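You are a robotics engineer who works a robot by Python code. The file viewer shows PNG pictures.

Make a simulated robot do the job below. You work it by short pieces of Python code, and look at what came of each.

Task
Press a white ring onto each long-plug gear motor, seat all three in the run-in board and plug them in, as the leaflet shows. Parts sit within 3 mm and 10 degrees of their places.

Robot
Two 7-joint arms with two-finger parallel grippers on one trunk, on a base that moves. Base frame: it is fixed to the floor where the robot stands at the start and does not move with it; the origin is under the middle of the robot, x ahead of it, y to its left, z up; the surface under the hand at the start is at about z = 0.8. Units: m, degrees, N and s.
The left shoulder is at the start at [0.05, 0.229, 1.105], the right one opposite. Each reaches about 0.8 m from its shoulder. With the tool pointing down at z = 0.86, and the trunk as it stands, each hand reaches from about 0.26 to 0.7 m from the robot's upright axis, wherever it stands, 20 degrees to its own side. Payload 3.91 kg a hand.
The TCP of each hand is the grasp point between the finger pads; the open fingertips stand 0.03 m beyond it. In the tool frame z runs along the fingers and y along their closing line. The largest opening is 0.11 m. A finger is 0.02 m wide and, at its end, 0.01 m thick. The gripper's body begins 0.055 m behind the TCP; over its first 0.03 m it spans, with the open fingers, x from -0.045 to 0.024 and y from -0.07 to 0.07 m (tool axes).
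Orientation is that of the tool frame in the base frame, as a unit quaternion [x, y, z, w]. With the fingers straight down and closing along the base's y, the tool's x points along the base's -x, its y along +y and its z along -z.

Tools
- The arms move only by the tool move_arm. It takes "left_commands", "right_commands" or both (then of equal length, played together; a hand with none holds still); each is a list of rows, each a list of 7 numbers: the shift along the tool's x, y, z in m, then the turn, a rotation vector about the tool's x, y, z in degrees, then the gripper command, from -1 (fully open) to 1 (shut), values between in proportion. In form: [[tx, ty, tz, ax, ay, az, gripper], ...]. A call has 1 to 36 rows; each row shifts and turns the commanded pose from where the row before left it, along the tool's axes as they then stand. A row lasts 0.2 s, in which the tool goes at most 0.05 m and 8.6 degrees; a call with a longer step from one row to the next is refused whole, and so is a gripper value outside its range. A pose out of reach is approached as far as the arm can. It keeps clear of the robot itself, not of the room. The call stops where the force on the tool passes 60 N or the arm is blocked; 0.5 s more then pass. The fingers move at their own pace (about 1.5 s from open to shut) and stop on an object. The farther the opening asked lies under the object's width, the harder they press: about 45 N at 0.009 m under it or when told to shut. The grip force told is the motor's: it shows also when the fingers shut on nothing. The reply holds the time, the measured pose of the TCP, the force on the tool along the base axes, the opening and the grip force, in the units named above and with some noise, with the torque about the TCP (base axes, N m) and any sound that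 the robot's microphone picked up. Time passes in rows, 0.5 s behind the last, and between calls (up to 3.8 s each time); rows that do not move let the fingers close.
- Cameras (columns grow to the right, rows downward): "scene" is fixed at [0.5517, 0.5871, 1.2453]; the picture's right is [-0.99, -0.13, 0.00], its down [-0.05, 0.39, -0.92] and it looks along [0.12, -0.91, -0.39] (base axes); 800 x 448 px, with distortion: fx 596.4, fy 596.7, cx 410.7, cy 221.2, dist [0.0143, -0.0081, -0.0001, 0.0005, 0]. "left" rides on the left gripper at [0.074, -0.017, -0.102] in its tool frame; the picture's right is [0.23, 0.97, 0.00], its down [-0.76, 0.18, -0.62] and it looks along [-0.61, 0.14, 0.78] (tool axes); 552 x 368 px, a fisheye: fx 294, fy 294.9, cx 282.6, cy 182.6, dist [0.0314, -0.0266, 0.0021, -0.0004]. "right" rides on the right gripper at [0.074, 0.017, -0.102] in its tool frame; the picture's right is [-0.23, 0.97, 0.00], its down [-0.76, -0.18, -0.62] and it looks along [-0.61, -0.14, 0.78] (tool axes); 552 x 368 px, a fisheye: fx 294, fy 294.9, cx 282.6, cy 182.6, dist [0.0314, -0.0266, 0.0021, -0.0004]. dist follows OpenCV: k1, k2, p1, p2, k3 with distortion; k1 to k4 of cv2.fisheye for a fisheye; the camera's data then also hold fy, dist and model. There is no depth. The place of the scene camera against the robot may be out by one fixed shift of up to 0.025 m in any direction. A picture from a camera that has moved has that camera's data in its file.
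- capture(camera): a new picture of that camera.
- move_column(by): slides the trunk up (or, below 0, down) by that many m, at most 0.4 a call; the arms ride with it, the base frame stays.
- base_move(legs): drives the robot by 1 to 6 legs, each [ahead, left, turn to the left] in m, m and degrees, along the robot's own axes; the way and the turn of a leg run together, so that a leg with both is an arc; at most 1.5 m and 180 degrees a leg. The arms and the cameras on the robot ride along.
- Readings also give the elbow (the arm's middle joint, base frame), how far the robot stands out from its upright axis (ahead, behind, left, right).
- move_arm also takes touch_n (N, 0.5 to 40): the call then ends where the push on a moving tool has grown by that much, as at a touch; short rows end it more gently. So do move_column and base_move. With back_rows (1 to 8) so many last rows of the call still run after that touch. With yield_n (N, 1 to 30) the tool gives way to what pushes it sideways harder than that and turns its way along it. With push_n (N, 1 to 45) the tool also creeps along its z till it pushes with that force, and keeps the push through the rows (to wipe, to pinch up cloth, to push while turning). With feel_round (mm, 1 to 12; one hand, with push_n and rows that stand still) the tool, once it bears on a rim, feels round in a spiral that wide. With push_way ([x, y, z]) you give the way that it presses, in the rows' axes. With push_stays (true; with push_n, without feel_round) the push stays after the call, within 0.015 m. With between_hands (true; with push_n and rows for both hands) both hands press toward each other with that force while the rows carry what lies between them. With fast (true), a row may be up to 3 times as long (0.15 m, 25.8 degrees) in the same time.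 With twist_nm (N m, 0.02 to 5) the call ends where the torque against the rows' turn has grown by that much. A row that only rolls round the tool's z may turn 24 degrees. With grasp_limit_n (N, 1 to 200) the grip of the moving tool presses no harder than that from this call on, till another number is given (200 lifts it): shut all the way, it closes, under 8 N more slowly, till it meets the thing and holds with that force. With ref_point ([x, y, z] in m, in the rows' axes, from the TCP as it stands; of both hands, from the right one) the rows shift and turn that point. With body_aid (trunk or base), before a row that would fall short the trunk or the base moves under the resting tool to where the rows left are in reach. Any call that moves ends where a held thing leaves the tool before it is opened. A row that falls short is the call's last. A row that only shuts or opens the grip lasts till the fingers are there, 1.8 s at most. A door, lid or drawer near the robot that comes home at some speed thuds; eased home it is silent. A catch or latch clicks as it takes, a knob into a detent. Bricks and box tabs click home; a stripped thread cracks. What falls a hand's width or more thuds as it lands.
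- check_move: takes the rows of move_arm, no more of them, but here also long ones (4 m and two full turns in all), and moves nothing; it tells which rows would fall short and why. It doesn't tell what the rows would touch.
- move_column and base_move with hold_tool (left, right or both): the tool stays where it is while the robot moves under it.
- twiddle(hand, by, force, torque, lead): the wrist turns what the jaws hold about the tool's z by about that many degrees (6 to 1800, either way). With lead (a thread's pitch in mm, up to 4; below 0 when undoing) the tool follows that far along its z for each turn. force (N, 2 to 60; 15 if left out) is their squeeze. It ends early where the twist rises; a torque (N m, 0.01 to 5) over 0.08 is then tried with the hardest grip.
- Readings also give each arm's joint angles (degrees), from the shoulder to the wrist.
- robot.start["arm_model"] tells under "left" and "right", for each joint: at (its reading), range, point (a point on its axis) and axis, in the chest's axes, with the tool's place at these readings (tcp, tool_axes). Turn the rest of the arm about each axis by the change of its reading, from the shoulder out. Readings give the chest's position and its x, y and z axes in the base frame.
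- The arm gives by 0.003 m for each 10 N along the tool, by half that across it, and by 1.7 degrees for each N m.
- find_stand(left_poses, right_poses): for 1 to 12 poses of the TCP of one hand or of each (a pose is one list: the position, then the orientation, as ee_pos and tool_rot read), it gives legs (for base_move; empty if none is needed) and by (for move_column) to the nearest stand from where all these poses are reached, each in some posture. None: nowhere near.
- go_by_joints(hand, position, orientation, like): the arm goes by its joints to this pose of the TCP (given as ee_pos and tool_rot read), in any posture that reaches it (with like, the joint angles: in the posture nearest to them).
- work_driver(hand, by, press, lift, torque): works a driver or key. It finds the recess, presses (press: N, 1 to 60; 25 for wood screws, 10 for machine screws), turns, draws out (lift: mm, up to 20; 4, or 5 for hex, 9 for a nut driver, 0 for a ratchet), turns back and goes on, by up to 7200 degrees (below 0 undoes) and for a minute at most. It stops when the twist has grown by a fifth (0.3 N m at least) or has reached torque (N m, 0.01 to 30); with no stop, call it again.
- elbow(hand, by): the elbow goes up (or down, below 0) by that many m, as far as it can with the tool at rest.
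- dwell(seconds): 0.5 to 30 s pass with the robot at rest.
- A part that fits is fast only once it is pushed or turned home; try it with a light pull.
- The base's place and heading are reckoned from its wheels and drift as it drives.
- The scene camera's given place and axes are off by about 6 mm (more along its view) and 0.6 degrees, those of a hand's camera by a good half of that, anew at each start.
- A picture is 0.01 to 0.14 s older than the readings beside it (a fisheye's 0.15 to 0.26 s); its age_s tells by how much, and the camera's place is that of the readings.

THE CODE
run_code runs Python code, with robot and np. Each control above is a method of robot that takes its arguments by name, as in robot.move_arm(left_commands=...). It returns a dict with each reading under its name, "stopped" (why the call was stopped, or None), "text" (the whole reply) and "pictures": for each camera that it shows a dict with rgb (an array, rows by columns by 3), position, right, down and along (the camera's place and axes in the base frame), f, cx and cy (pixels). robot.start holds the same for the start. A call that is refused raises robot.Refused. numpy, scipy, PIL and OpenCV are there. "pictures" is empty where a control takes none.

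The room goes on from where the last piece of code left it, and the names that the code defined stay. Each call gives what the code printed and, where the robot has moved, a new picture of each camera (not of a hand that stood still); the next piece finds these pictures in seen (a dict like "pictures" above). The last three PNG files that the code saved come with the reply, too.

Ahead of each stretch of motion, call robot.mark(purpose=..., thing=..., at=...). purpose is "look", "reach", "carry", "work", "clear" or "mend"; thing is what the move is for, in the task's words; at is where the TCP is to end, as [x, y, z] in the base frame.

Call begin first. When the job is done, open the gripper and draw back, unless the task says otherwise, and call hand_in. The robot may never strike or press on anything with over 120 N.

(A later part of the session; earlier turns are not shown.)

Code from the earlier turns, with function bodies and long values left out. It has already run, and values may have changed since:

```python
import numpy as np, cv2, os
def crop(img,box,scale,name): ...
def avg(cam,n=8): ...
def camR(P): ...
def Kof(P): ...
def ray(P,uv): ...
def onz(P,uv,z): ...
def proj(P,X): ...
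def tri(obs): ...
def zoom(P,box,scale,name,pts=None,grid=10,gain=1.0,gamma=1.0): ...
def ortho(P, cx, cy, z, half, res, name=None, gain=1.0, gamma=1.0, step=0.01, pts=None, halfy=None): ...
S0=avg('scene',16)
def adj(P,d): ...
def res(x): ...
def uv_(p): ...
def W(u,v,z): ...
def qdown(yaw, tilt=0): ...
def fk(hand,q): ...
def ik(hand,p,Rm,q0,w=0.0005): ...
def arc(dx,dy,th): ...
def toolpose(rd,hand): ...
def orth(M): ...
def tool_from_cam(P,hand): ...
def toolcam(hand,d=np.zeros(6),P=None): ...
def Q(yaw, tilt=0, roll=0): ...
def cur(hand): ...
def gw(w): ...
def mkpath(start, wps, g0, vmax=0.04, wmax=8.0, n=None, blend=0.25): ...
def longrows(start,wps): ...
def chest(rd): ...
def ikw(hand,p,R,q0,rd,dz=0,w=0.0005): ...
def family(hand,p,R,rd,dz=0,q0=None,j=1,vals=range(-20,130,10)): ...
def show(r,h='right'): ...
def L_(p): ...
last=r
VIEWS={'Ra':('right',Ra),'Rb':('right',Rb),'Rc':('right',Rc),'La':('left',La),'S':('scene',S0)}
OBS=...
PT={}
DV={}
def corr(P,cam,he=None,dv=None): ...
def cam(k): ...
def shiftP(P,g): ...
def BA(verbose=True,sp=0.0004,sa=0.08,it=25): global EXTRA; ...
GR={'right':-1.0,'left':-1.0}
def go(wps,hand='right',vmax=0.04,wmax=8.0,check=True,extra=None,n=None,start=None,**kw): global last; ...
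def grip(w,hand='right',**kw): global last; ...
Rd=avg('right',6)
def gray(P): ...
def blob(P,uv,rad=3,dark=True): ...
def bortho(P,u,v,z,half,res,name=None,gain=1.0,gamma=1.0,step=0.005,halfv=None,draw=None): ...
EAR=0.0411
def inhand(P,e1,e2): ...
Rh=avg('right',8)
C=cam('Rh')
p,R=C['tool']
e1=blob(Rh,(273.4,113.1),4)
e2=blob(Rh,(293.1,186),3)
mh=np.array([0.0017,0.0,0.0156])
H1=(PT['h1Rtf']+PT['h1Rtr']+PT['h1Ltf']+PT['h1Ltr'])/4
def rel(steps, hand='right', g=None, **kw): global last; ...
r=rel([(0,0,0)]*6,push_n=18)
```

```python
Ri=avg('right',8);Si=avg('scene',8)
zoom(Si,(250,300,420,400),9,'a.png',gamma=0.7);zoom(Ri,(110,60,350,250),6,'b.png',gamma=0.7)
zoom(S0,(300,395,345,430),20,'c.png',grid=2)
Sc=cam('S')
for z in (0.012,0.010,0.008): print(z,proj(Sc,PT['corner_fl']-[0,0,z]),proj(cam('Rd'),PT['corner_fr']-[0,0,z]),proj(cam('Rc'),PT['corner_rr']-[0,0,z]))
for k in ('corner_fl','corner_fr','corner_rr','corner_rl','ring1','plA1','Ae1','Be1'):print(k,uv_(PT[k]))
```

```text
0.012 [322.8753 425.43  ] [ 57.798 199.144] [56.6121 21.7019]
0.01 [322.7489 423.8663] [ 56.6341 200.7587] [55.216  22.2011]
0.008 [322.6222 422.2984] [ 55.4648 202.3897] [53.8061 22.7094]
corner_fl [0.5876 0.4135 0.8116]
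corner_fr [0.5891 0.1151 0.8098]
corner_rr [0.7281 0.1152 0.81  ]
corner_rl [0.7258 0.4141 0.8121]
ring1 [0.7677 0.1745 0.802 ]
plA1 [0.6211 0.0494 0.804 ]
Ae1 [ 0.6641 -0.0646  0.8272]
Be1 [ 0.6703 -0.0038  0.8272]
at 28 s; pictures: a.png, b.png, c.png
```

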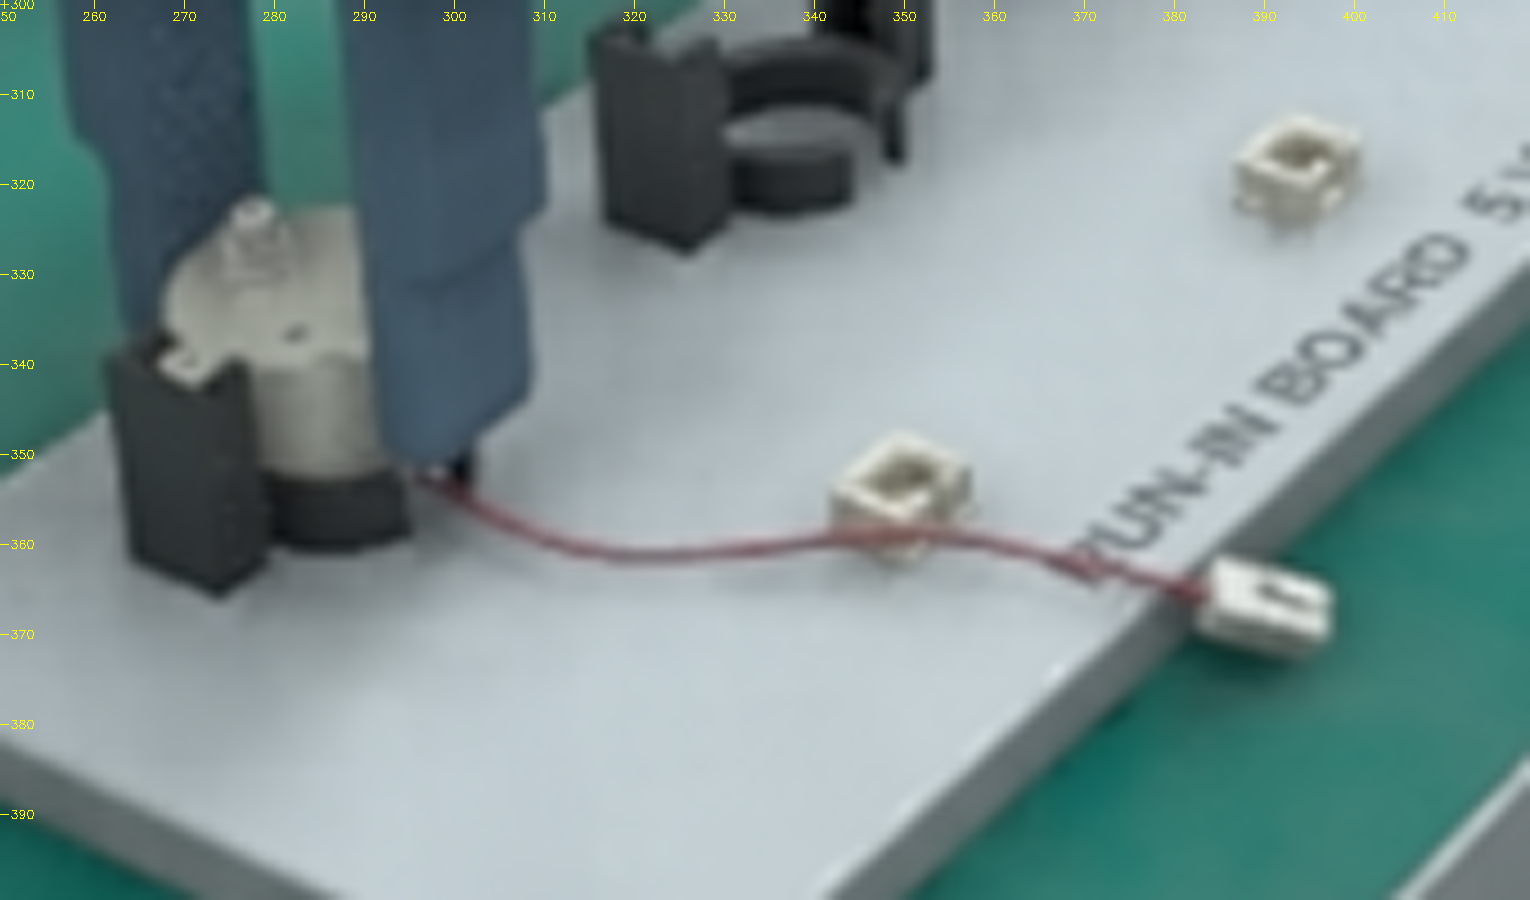

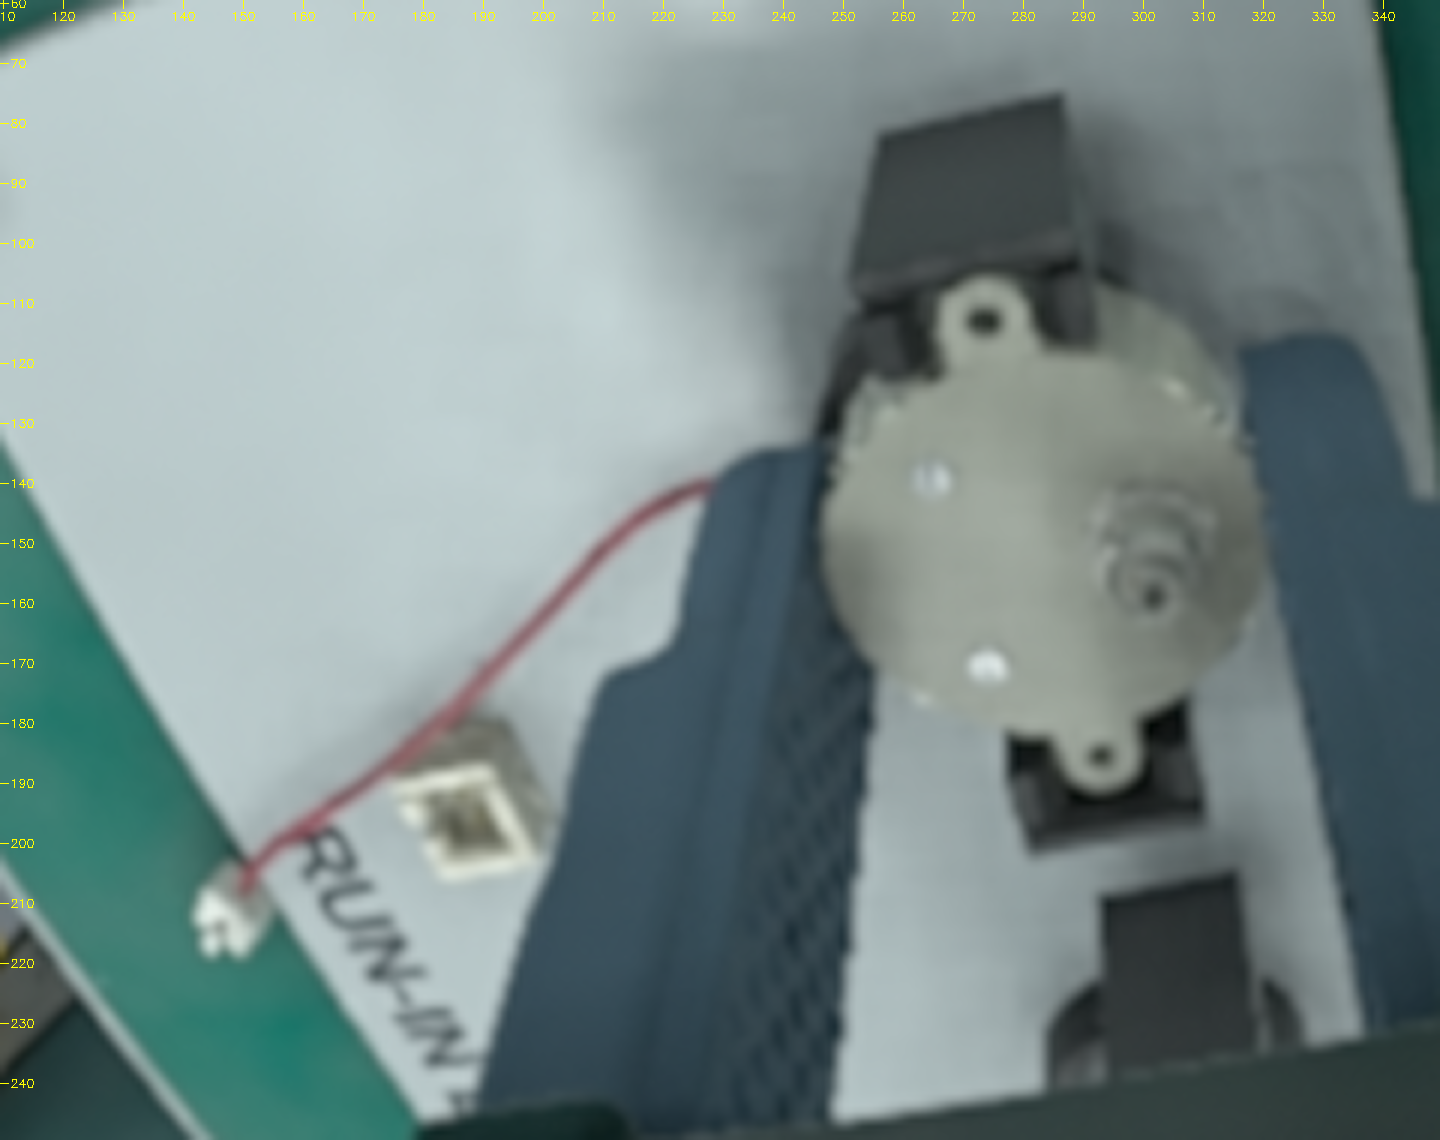

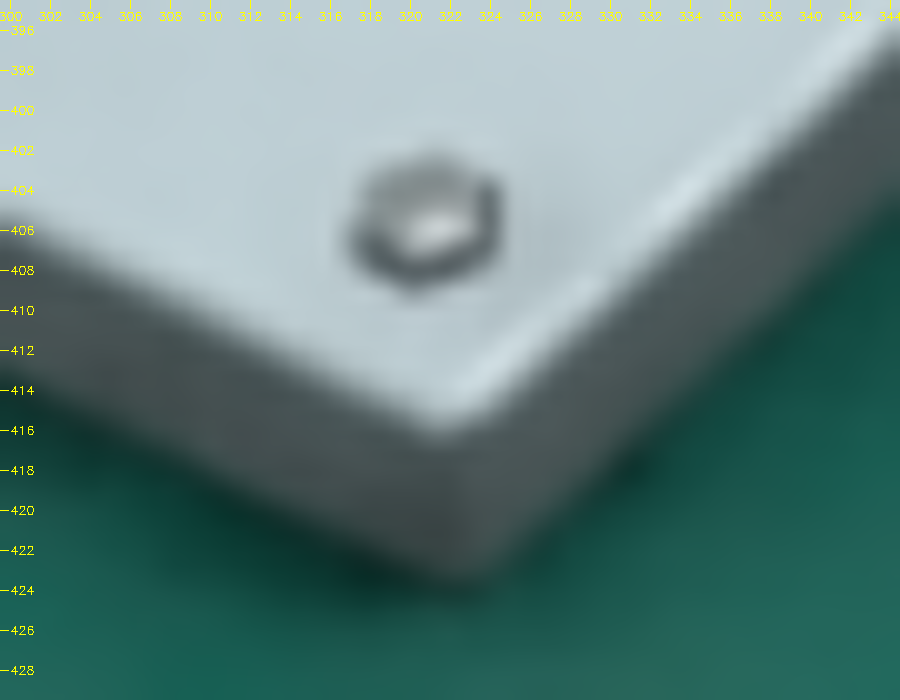

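```python
VIEWS['Ri']=('right',Ri)
OBS['h1Lbf']['Ri']=(256,81.5);OBS['h1Lbr']['Ri']=(286.7,74.8);OBS['h1Ltf']['Ri']=(250.7,106.3);OBS['h1Rtf']['Ri']=(281.3,202.3);OBS['h1Rtr']['Ri']=(311,196.7)
OBS['h2Lbr']['Ri']=(315.7,204.8);OBS['h2Lbf']={'Ri':(293,208.8),'S':(326,327.8)}
print([(k,proj(cam('Ri'),PT[k])) for k in ('screw_fl','corner_fl','screw_rl','corner_rl','s1c')])
OBS['m1e1']={'Ri':blob(Ri,(273.5,112.8),4),'S':(270.4,339.5)}
OBS['m1sh']={'Ri':blob(Ri,(301.7,158.6),2.5),'S':(277.7,322.8)}
zoom(Ri,(70,60,130,115),14,'a.png',grid=5);zoom(Ri,(285,0,345,50),14,'b.png',grid=5)
e1=blob(Ri,(273.5,112.8),4);e2=blob(Ri,(293,185.5),3.5);print(e1,e2,inhand(Ri,e1,e2))
print('on table',inhand(Rd,OBS['Ae1']['Rd'],OBS['Ae2']['Rd']))
BA(sp=0.0006,sa=0.1,verbose=False)
for k in ('m1e1','m1sh','h1Lbf','h1Lbr','h1Ltf','h1Rtf','h1Rtr','h2Lbf','h2Lbr','corner_fl'):print(k,uv_(PT[k]))
print(DV['Ri'])
```

```text
[('screw_fl', array([101.3727,  92.9757])), ('corner_fl', array([84.6733, 82.6785])), ('screw_rl', array([312.7107,  27.209 ])), ('corner_rl', array([327.7217,   4.1947])), ('s1c', array([188.3666, 197.1009]))]
(np.float64(273.65), np.float64(113.06)) (np.float64(293.05), np.float64(185.56)) (array([ 0.0016, -0.0001,  0.0169]), np.float64(0.38582338571157504))
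on table (array([0.0016, 0.0004, 0.0158]), np.float64(-0.1454284694859567))
cost 96.57539048412225 HE right [-0.0007 -0.002   0.0015 -0.4915  0.3316  0.1684] sd [0.0004 0.0002 0.0009 0.0691 0.0872 0.0742] 
left [-0.0015  0.0003 -0.0001  0.0785  0.2499  0.3358] scene [ 0.0005 -0.0068 -0.019   0.4571 -0.2452  0.43  ] extra [ 0.0085 -0.0015  0.2524  0.0094  0.0007  0.0296]
m1e1 [0.6921 0.3761 0.8413]
m1sh [0.6999 0.3555 0.8491]
h1Lbf [0.684  0.3826 0.8126]
h1Lbr [0.6997 0.3825 0.8123]
h1Ltf [0.684  0.3824 0.8437]
h1Rtf [0.6844 0.3273 0.8428]
h1Rtr [0.6999 0.3271 0.8423]
h2Lbf [0.6846 0.2926 0.8121]
h2Lbr [0.7002 0.292  0.8115]
corner_fl [0.5874 0.4138 0.8115]
[ 0.     -0.0008 -0.0001 -0.028   0.0398  0.0545]
at 28 s; pictures: a.png, b.png
```

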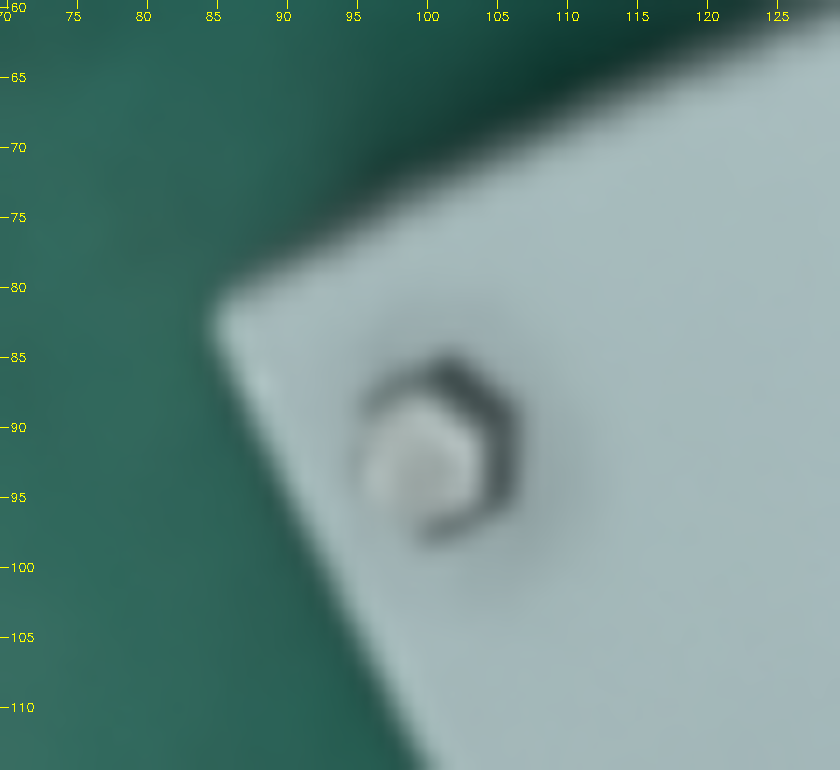

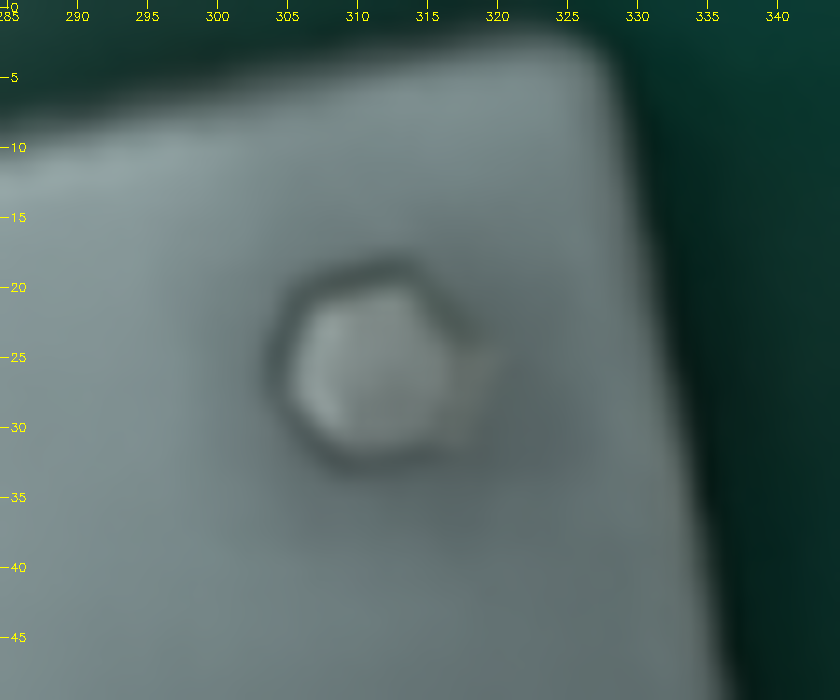

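```python
robot.mark(purpose='work',thing='long-plug gear motor',at=L_(cur('right')[0]))
r=rel([(0,0,0.0008),(0,0,0.0008),(0,0,0),(0,0,0),(0,0,0)])
```

```text
{'stopped': None, 'right_ee_pos': [0.7771, 0.0321, 0.856], 'right_force': [-3.0, -2.1, 14.9], 'right_moment': [0.01, 0.12, 0.04], 'right_gripper_width': 0.0334, 'right_grip_force': 45.1, 'right_joint angles': [65.6, -3.1, -92.1, 80.2, -114.1, 85.5, -4.5]}
[] [('left_mean force', [-0.09, 0.2, 0.1]), ('right_mean force', [-1.94, -2.52, 15.44]), ("right joints allow a turn about the tool's z of", [200.0, -170.0])]
at [0.6917 0.3538 0.8564] moved mm [ 0.0353 -0.0612  0.0792] deg [ 0.0162 -0.0044 -0.0012]
at 29 s; pictures: scene
```

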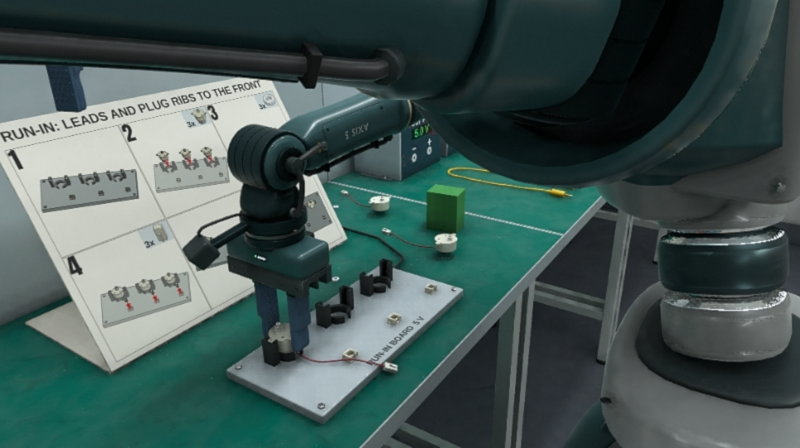

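```python
r=rel([(0,0,0.002),(0,0,0.002),(0,0,0.002),(0,0,0.001),(0,0,0),(0,0,0),(0,0,0)])
```

```text
{'stopped': None, 'right_ee_pos': [0.777, 0.0321, 0.8562], 'right_force': [0.1, -0.3, 0.3], 'right_moment': [0.0, 0.03, 0.01], 'right_gripper_width': 0.0334, 'right_grip_force': 44.8, 'right_joint angles': [65.7, -3.1, -92.2, 80.5, -114.1, 85.6, -4.2]}
[] [('left_mean force', [-0.29, -0.05, -0.15]), ('right_mean force', [-0.21, -0.44, -0.03]), ("right joints allow a turn about the tool's z of", [200.0, -170.0])]
at [0.6916 0.3538 0.8566] moved mm [-0.0955 -0.0014  0.1369] deg [-0.1116  0.0225 -0.0447]
at 31 s; pictures: scene
```

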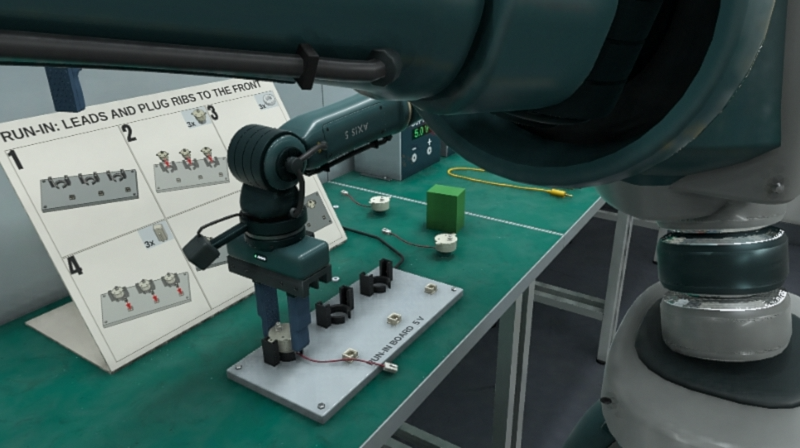

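```python
r=rel([(0,0,0.001),(0,0,0.001),(0,0,0),(0,0,0),(0,0,0)])
```

```text
{'stopped': None, 'right_ee_pos': [0.7766, 0.0326, 0.858], 'right_force': [0.0, 0.5, 0.1], 'right_moment': [-0.01, 0.0, 0.02], 'right_gripper_width': 0.0334, 'right_grip_force': 45.2, 'right_joint angles': [65.9, -3.0, -92.0, 80.8, -113.9, 85.8, -4.1]}
[] [('left_mean force', [-0.3, -0.12, -0.14]), ('right_mean force', [0.1, -0.18, -0.25]), ("right joints allow a turn about the tool's z of", [200.0, -170.0])]
at [0.6928 0.3544 0.8581] moved mm [1.1799 0.6412 1.4737] deg [ 0.0488  0.0319 -0.0034]
at 32 s; pictures: scene
```

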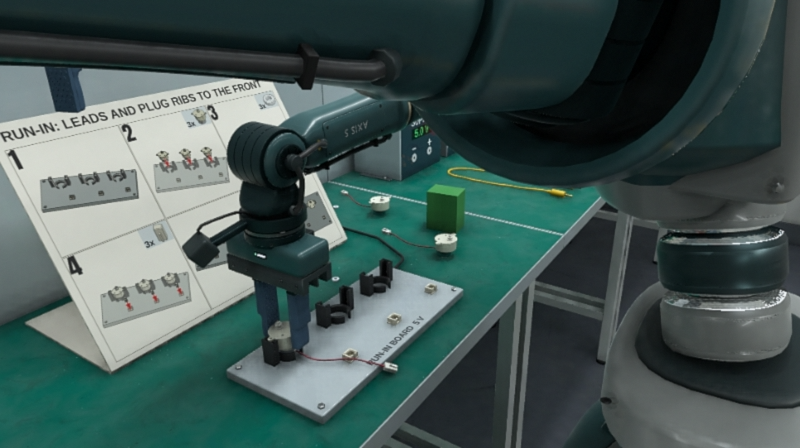

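```python
r=rel([(0,0,-0.001),(0,0,-0.001)]+[(0,0,0)]*7,push_n=35)
print([l for l in r['text'].split('\n') if not l.startswith(('left','chest','stands','robot','trunk'))])
Rj=avg('right',6);Sj=avg('scene',8)
e1=blob(Rj,(273.5,112.8),4);e2=blob(Rj,(293,185.5),3.5);print(e1,e2,inhand(Rj,e1,e2))
zoom(Sj,(250,300,420,400),9,'a.png',gamma=0.7);zoom(Rj,(110,60,350,250),6,'b.png',gamma=0.7)
```

```text
{'stopped': None, 'right_ee_pos': [0.7776, 0.0334, 0.8563], 'right_force': [-5.9, -6.2, 34.3], 'right_moment': [0.01, 0.17, 0.02], 'right_gripper_width': 0.0334, 'right_grip_force': 45.1, 'right_joint angles': [65.5, -3.2, -92.2, 80.0, -114.1, 85.2, -4.7]}
[] [('left_mean force', [0.0, -0.51, 0.09]), ('right_mean force', [-5.48, -6.25, 33.93]), ("right joints allow a turn about the tool's z of", [200.0, -170.0])]
at [0.6936 0.3548 0.8558] moved mm [ 0.854   0.3211 -2.2118] deg [ 0.1326 -0.2131  0.1249]
['time_s: 34.0', 'right_ee_pos: [0.7776, 0.0334, 0.8563]', 'right_tool_rot: [0.84, 0.543, 0.002, 0.002]', 'right_force: [-5.9, -6.2, 34.3]', 'right_mean force: [-5.48, -6.25, 33.93]', 'right_moment: [0.01, 0.17, 0.02]', 'right_gripper_width: 0.0334', 'right_grip_force: 45.1', 'right_joint angles: [65.5, -3.2, -92.2, 80.0, -114.1, 85.2, -4.7]', 'right_elbow: [0.6166, -0.2179, 1.078]', "right joints allow a turn about the tool's z of: [200.0, -170.0]"]
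(np.float64(273.75), np.float64(113.13)) (np.float64(293.04), np.float64(186.1)) (array([ 0.0019, -0.0001,  0.0161]), np.float64(0.5163475357513063))
at 34 s; pictures: scene, right, a.png, b.png
```

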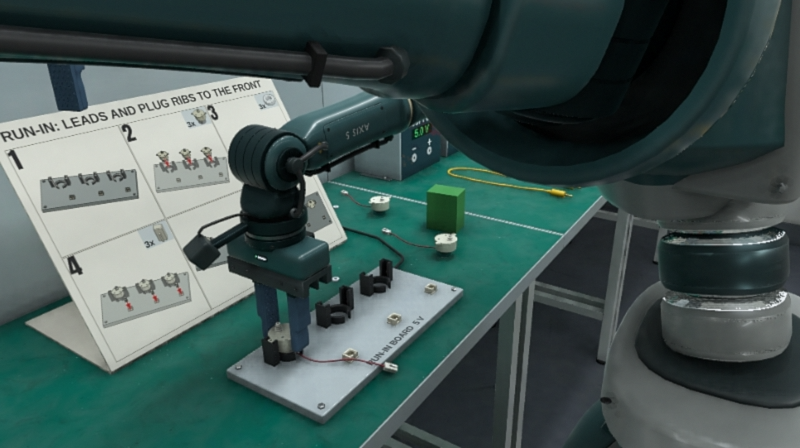

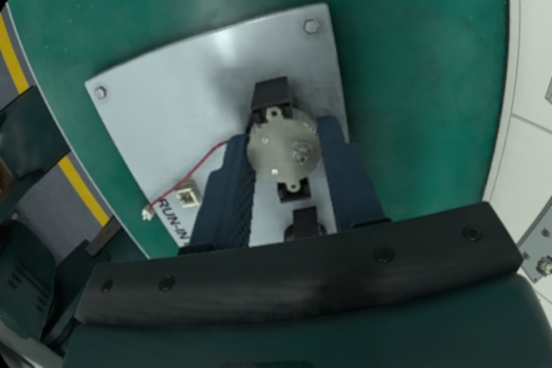

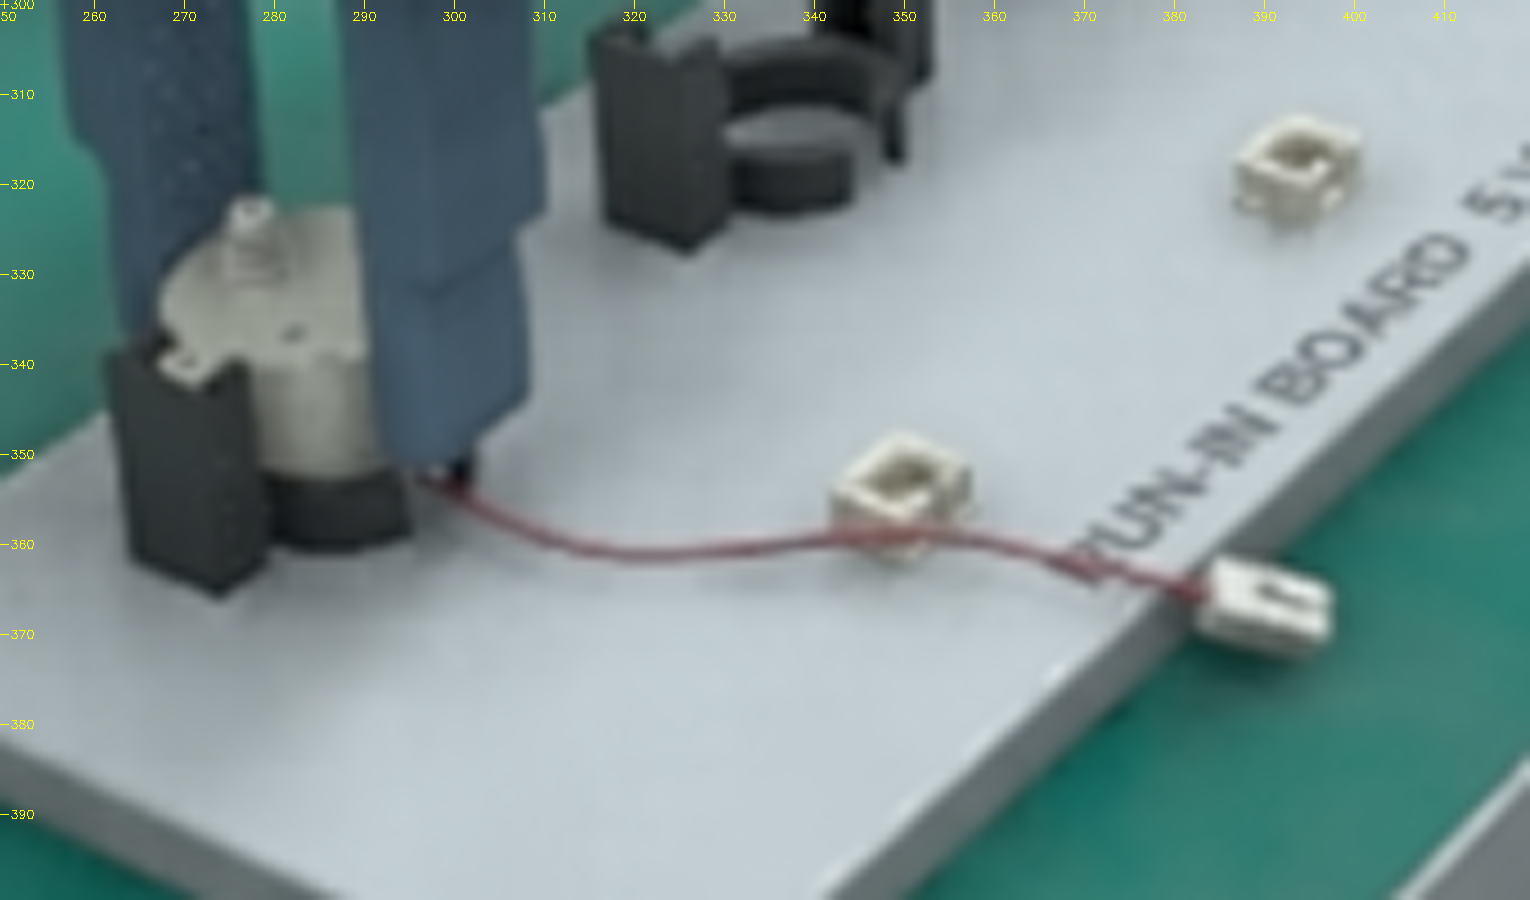

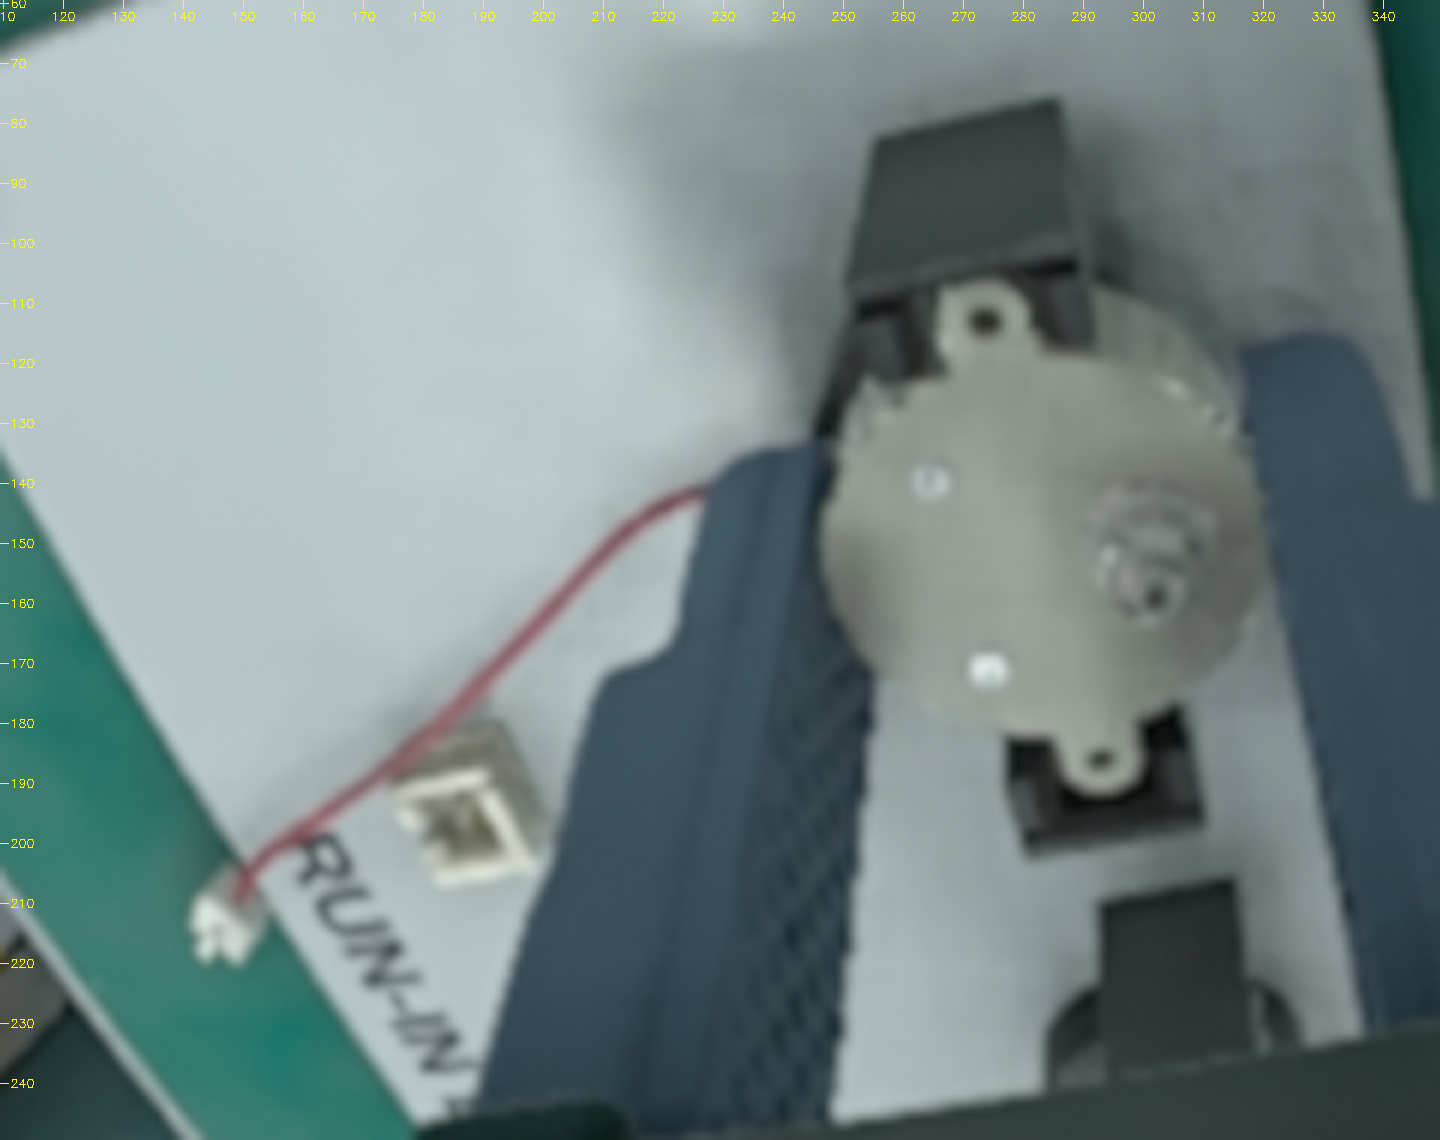

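```python
robot.mark(purpose='clear',thing='long-plug gear motor',at=L_(W(0.692,0.353,0.9)))
r=rel([(0,0,0.005),(0,0,0.006),(0,0,0.004),(0,0,0),(0,0,0)],g=[1,1,1,1,1])
cB=(PT['Be1']+PT['Be2'])/2; e=uv_(PT['Be2']-PT['Be1']); yawB=np.degrees(np.arctan2(e[1],e[0]))-180; print(uv_(cB),yawB)
s=cur('right')
for yb,yp in ((yawB,-269.7),(yawB-180,-89.7)):
    w=[(W(0.692,0.353,0.91),Q(-89.7),0),(W(0.68,0.18,0.93),Q((yb-90)/2),0),(cB+[0,0,0.07],Q(yb),0),(cB+[0,0,0.016],Q(yb),0),(cB+[0,0,0.14],Q(yb),0),(W(0.66,0.15,0.97),Q((yb+yp)/2),0),(W(0.655,0.264,0.96),Q(yp),0),(W(0.692,0.264,0.885),Q(yp),0),(W(0.692,0.264,0.855),Q(yp),0)]
    print(yb,robot.check_move(right_commands=longrows(s,w))['text'])
```

```text
{'stopped': None, 'right_ee_pos': [0.7776, 0.0335, 0.8566], 'right_force': [-1.8, -1.7, 3.4], 'right_moment': [0.02, -0.05, -0.01], 'right_gripper_width': 0.0334, 'right_grip_force': 45.1, 'right_joint angles': [65.8, -3.1, -92.3, 80.4, -114.0, 85.4, -4.2]}
[] [('left_mean force', [-0.57, 0.12, -0.07]), ('right_mean force', [-0.72, -1.79, 4.1]), ("right joints allow a turn about the tool's z of", [200.0, -170.0])]
at [0.6925 0.3543 0.8563] moved mm [-1.1855 -0.4476  0.4517] deg [-0.2422  0.1172 -0.1472]
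[0.673  0.0166 0.8271] -97.81478189101183
-97.81478189101183 every row is in reach
-277.8147818910118 every row is in reach
at 35 s; pictures: scene
```

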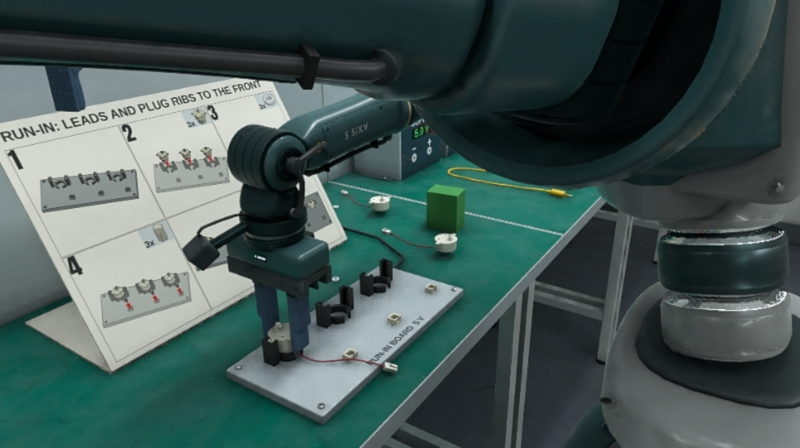

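```python
robot.mark(purpose='clear',thing='long-plug gear motor',at=L_(W(0.692,0.353,0.9)))
r=rel([(0,0,0.001),(0,0,0),(0,0,0.003)],g=[gw(0.052)]*3)
pB=np.r_[cB[:2],0.8445]
robot.mark(purpose='reach',thing='long-plug gear motor',at=L_(pB))
g=gw(0.054)
r=go([(W(0.692,0.352,0.912),Q(-89.7),g),(W(0.675,0.06,0.915),Q(yawB),g),(pB+[0,0,0.045],Q(yawB),g),(pB,Q(yawB),g)],vmax=0.03)
```

```text
{'stopped': None, 'right_ee_pos': [0.7772, 0.0314, 0.8587], 'right_force': [-0.7, -0.1, 0.6], 'right_moment': [0.02, -0.01, 0.02], 'right_gripper_width': 0.0515, 'right_grip_force': 0.1, 'right_joint angles': [66.0, -3.1, -92.2, 80.7, -113.7, 85.7, -4.1]}
[] [("right joints allow a turn about the tool's z of", [200.0, -170.0])]
at [0.6929 0.3538 0.86  ] moved mm [ 0.4777 -0.5434  3.7385] deg [-0.0037  0.043  -0.0162]
{'stopped': None, 'right_ee_pos': [0.6159, -0.2648, 0.8442], 'right_force': [-0.2, 0.2, -0.9], 'right_moment': [0.01, 0.0, -0.01], 'right_gripper_width': 0.0536, 'right_grip_force': 0.1, 'right_joint angles': [59.7, 59.1, -90.1, 119.0, -116.6, 75.1, -17.6]}
[] [("right joints allow a turn about the tool's z of", [220.0, -160.0])]
rows 17 at [0.6717 0.0155 0.842 ] err mm [-1.302  -1.0593 -2.501 ] deg [0.2411 0.0236 0.0005]
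at 40 s; pictures: scene, right
```

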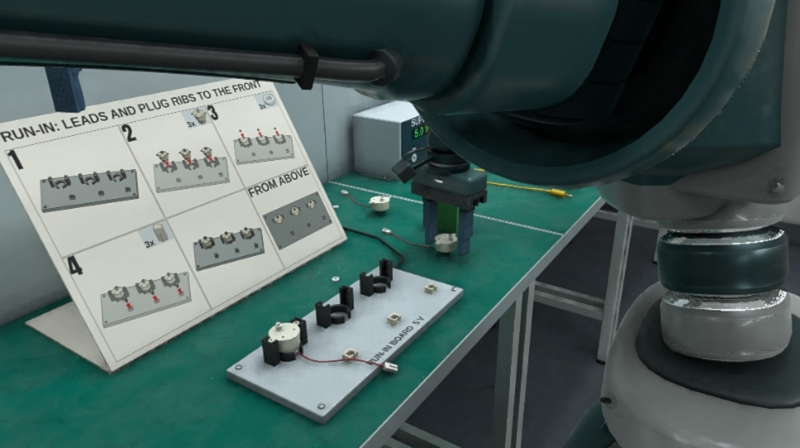

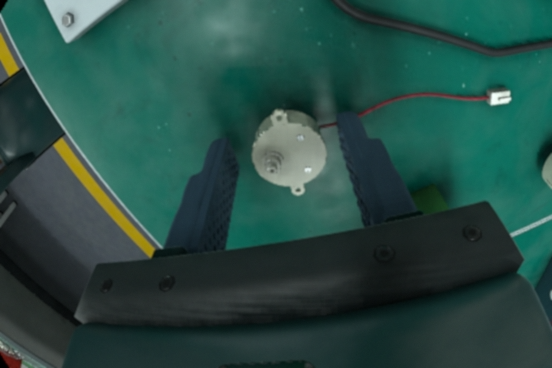

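```python
Rk=avg('right',6);VIEWS['Rk']=('right',Rk);C=cam('Rk')
for k in ('Be1','Be2','Bsh','screw_fr','corner_fr','Bd1','Bd2'):print(k,proj(C,PT[k]))
zoom(Rk,(235,90,345,210),9,'a.png');zoom(Rk,(40,0,110,55),14,'b.png',grid=5);zoom(Rk,(470,70,530,120),16,'c.png',grid=5)
e1=blob(Rk,(279,117),4);e2=blob(Rk,(298.5,190),3.5);print(e1,e2,inhand(Rk,e1,e2))
```

```text
Be1 [296.1747 188.1242]
Be2 [276.555 115.418]
Bsh [269.6658 167.9861]
screw_fr [65.7523 17.9921]
corner_fr [64.621  41.7361]
Bd1 [305.8295 167.3888]
Bd2 [298.4861 135.0222]
(np.float64(278.74), np.float64(117.74)) (np.float64(297.67), np.float64(189.68)) (array([-0.0005,  0.0017,  0.0155]), np.float64(0.15979435888929516))
at 40 s; pictures: a.png, b.png, c.png
```

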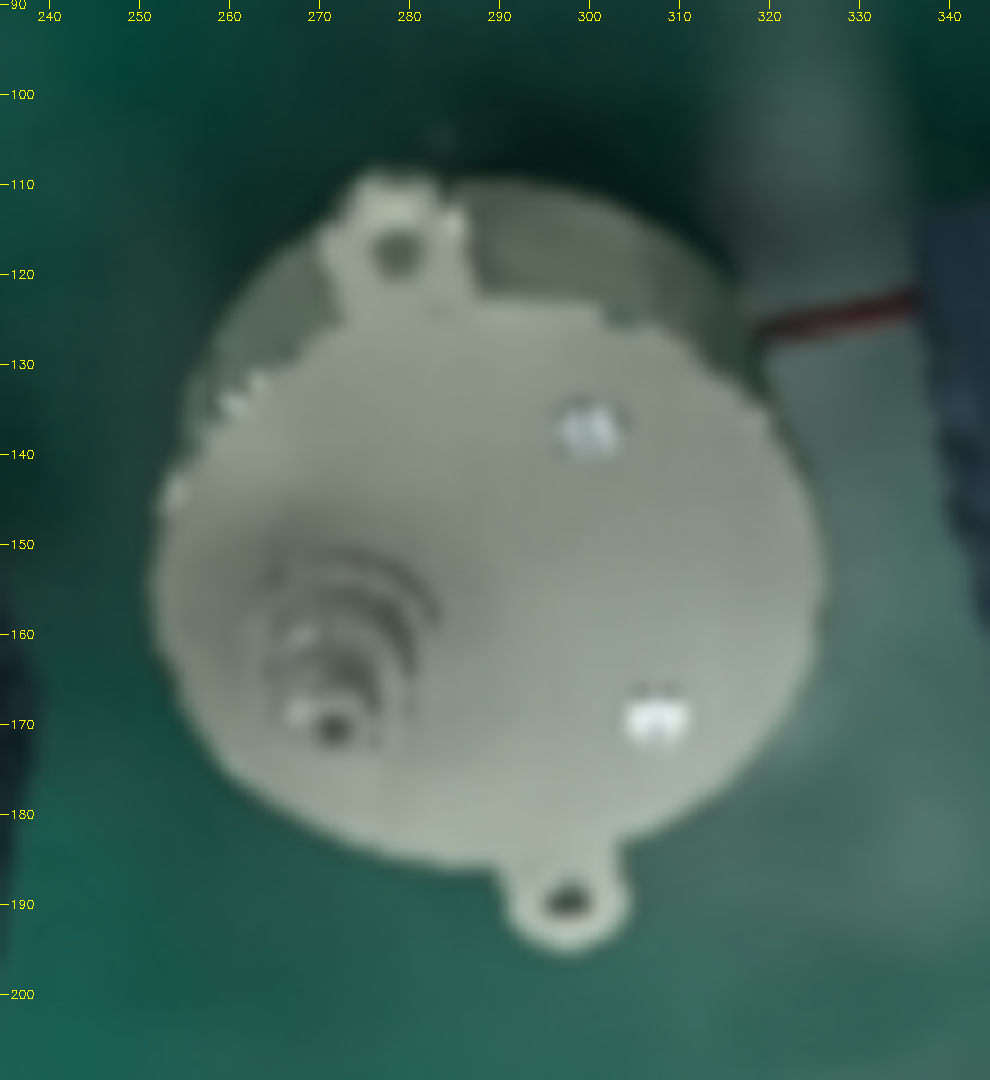

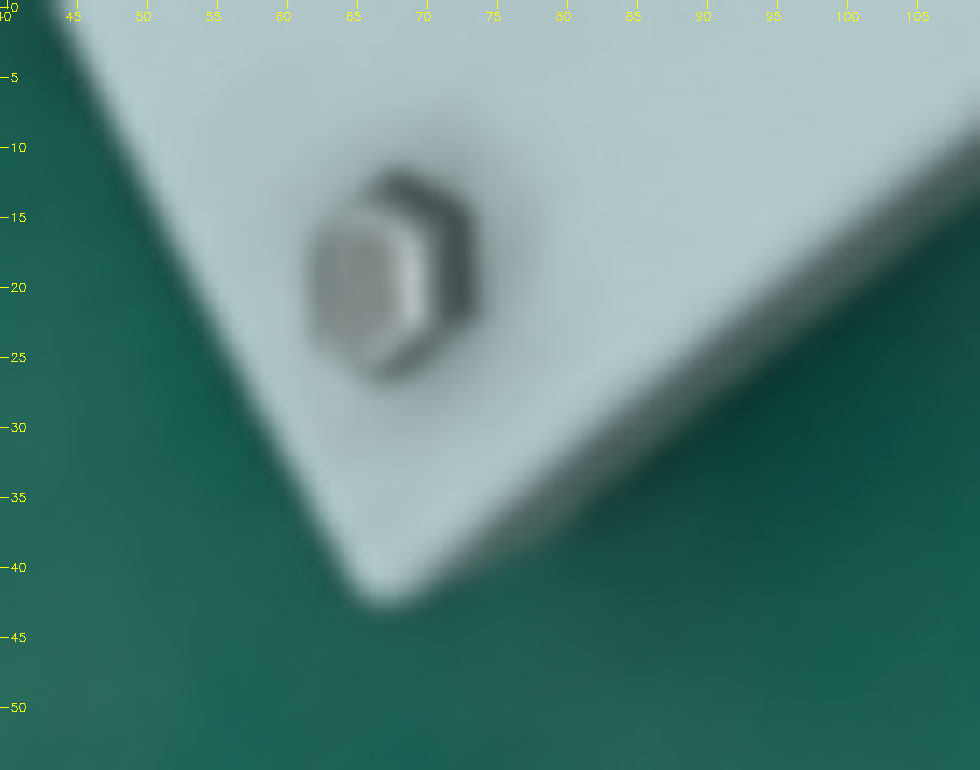

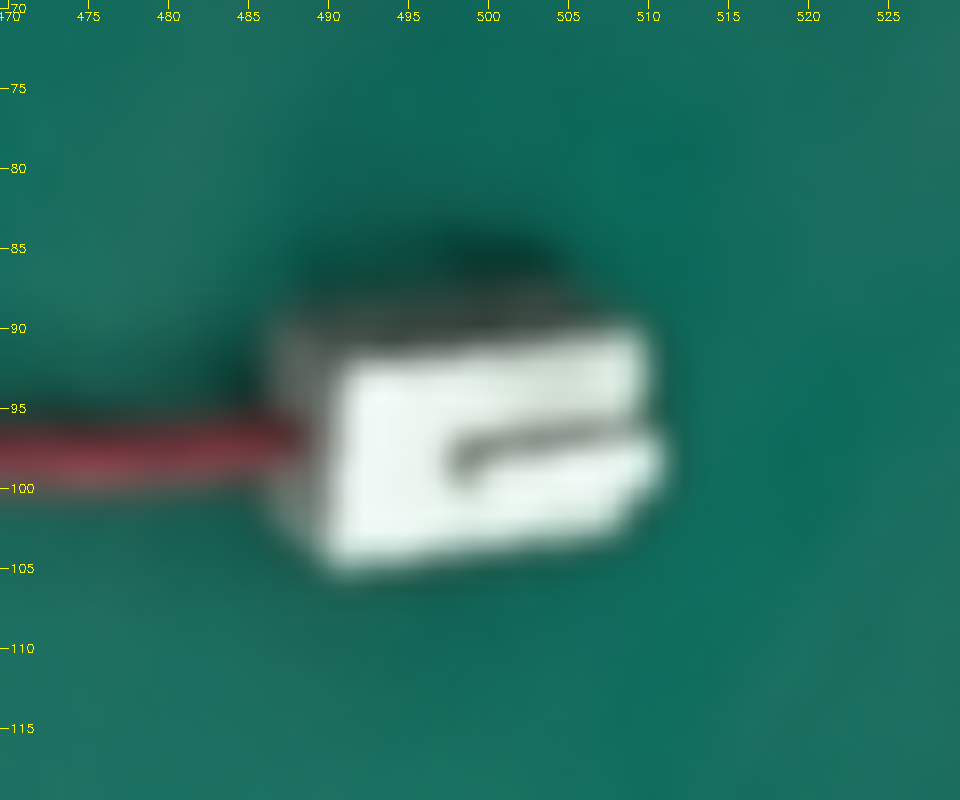

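```python
OBS['Be2']['Rk']=e1;OBS['Be1']['Rk']=e2;OBS['Bsh']['Rk']=blob(Rk,(271.7,170.5),2.5);OBS['screw_fr']['Rk']=(67.3,19.5);OBS['corner_fr']['Rk']=(66.5,43.8);OBS['Bd1']['Rk']=(307.5,169.3);OBS['Bd2']['Rk']=(300,137.3)
robot.mark(purpose='reach',thing='long-plug gear motor',at=L_(cur('right')[0]))
r=grip(0.0)
H2=np.array([0.6927,0.2643]);yp=-269.7
robot.mark(purpose='carry',thing='long-plug gear motor',at=L_(W(H2[0],H2[1],0.856)))
r=go([(W(0.675,0.016,0.90),Q(yawB),1),(W(0.675,0.03,0.965),Q(yawB-12),1),(W(0.655,0.16,0.975),Q(-185),1),(W(0.648,0.262,0.962),Q(yp),1)],vmax=0.03,wmax=7.5)
r=go([(W(0.648,0.264,0.92),Q(yp),1),(W(0.676,0.264,0.896),Q(yp),1),(W(H2[0],H2[1],0.886),Q(yp),1)],vmax=0.014)
```

```text
{'stopped': None, 'right_ee_pos': [0.6159, -0.2649, 0.8441], 'right_force': [0.3, -0.4, 0.1], 'right_moment': [0.05, -0.01, 0.03], 'right_gripper_width': 0.0337, 'right_grip_force': 45.1, 'right_joint angles': [59.7, 59.1, -90.0, 119.0, -116.6, 75.1, -17.6]}
[] [('left_mean force', [0.03, 0.53, 0.16]), ('right_mean force', [0.23, 0.27, -0.2]), ("right joints allow a turn about the tool's z of", [220.0, -160.0])]
{'stopped': None, 'right_ee_pos': [0.6994, -0.0323, 0.9611], 'right_force': [-0.2, -0.2, -0.4], 'right_moment': [-0.05, -0.02, 0.0], 'right_gripper_width': 0.0337, 'right_grip_force': 44.5, 'right_joint angles': [131.3, -10.2, -137.3, 112.2, -49.5, 34.0, 172.2]}
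[] [("right joints allow a turn about the tool's z of", [20.0, -360.0])]
rows 28 at [0.6481 0.2639 0.9638] err mm [0.1016 1.8523 1.7634] deg [-0.172   0.0688  0.0683]
{'stopped': None, 'right_ee_pos': [0.7395, -0.0482, 0.8861], 'right_force': [-0.1, 0.4, -0.1], 'right_moment': [0.02, 0.0, 0.03], 'right_gripper_width': 0.0337, 'right_grip_force': 44.7, 'right_joint angles': [117.9, -15.2, -146.9, 99.6, -51.3, 29.2, 167.4]}
[] [("right joints allow a turn about the tool's z of", [0.0, -350.0])]
rows 10 at [0.6917 0.264  0.8852] err mm [-1.0089 -0.2891 -0.8154] deg [-0.0166 -0.3708 -0.0097]
at 51 s; pictures: scene, right
```

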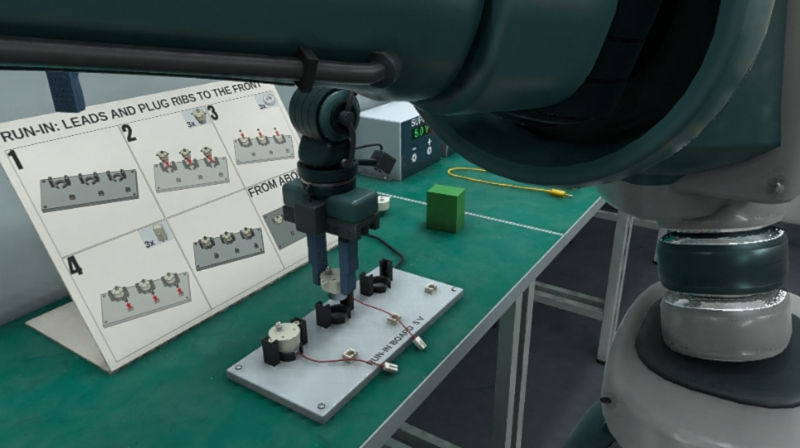

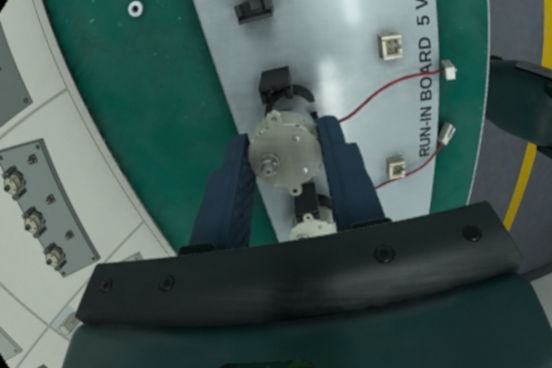

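```python
Rl=avg('right',8);Sl=avg('scene',6);VIEWS['Rl']=('right',Rl);C=cam('Rl')
for k in ('ring1','h2Rtf','h2Rtr','h3Lbf','h3Lbr','s1c','h1Rtf','h1Rtr','m1e1'):print(k,proj(C,PT[k]))
zoom(Rl,(220,0,350,130),10,'a.png',gamma=0.55);zoom(Rl,(250,140,470,245),7,'b.png',gamma=0.7);zoom(Rl,(360,20,470,100),12,'c.png',grid=5)
print(blob(Rl,(135,9),3))
print(robot.check_move(right_commands=[[0,0,0.035,0,0,0,1]])['text'])
```

```text
ring1 [133.8667   7.4841]
h2Rtf [286.1363  79.3214]
h2Rtr [257.7189  86.4317]
h3Lbf [270.7668   8.9094]
h3Lbr [245.4672  16.0031]
s1c [395.9771 169.2121]
h1Rtf [316.4792 209.8901]
h1Rtr [293.7119 213.1041]
m1e1 [315.6578 253.6192]
(np.float64(135.02), np.float64(8.4))
every row is in reach
at 51 s; pictures: scene, a.png, b.png, c.png
```

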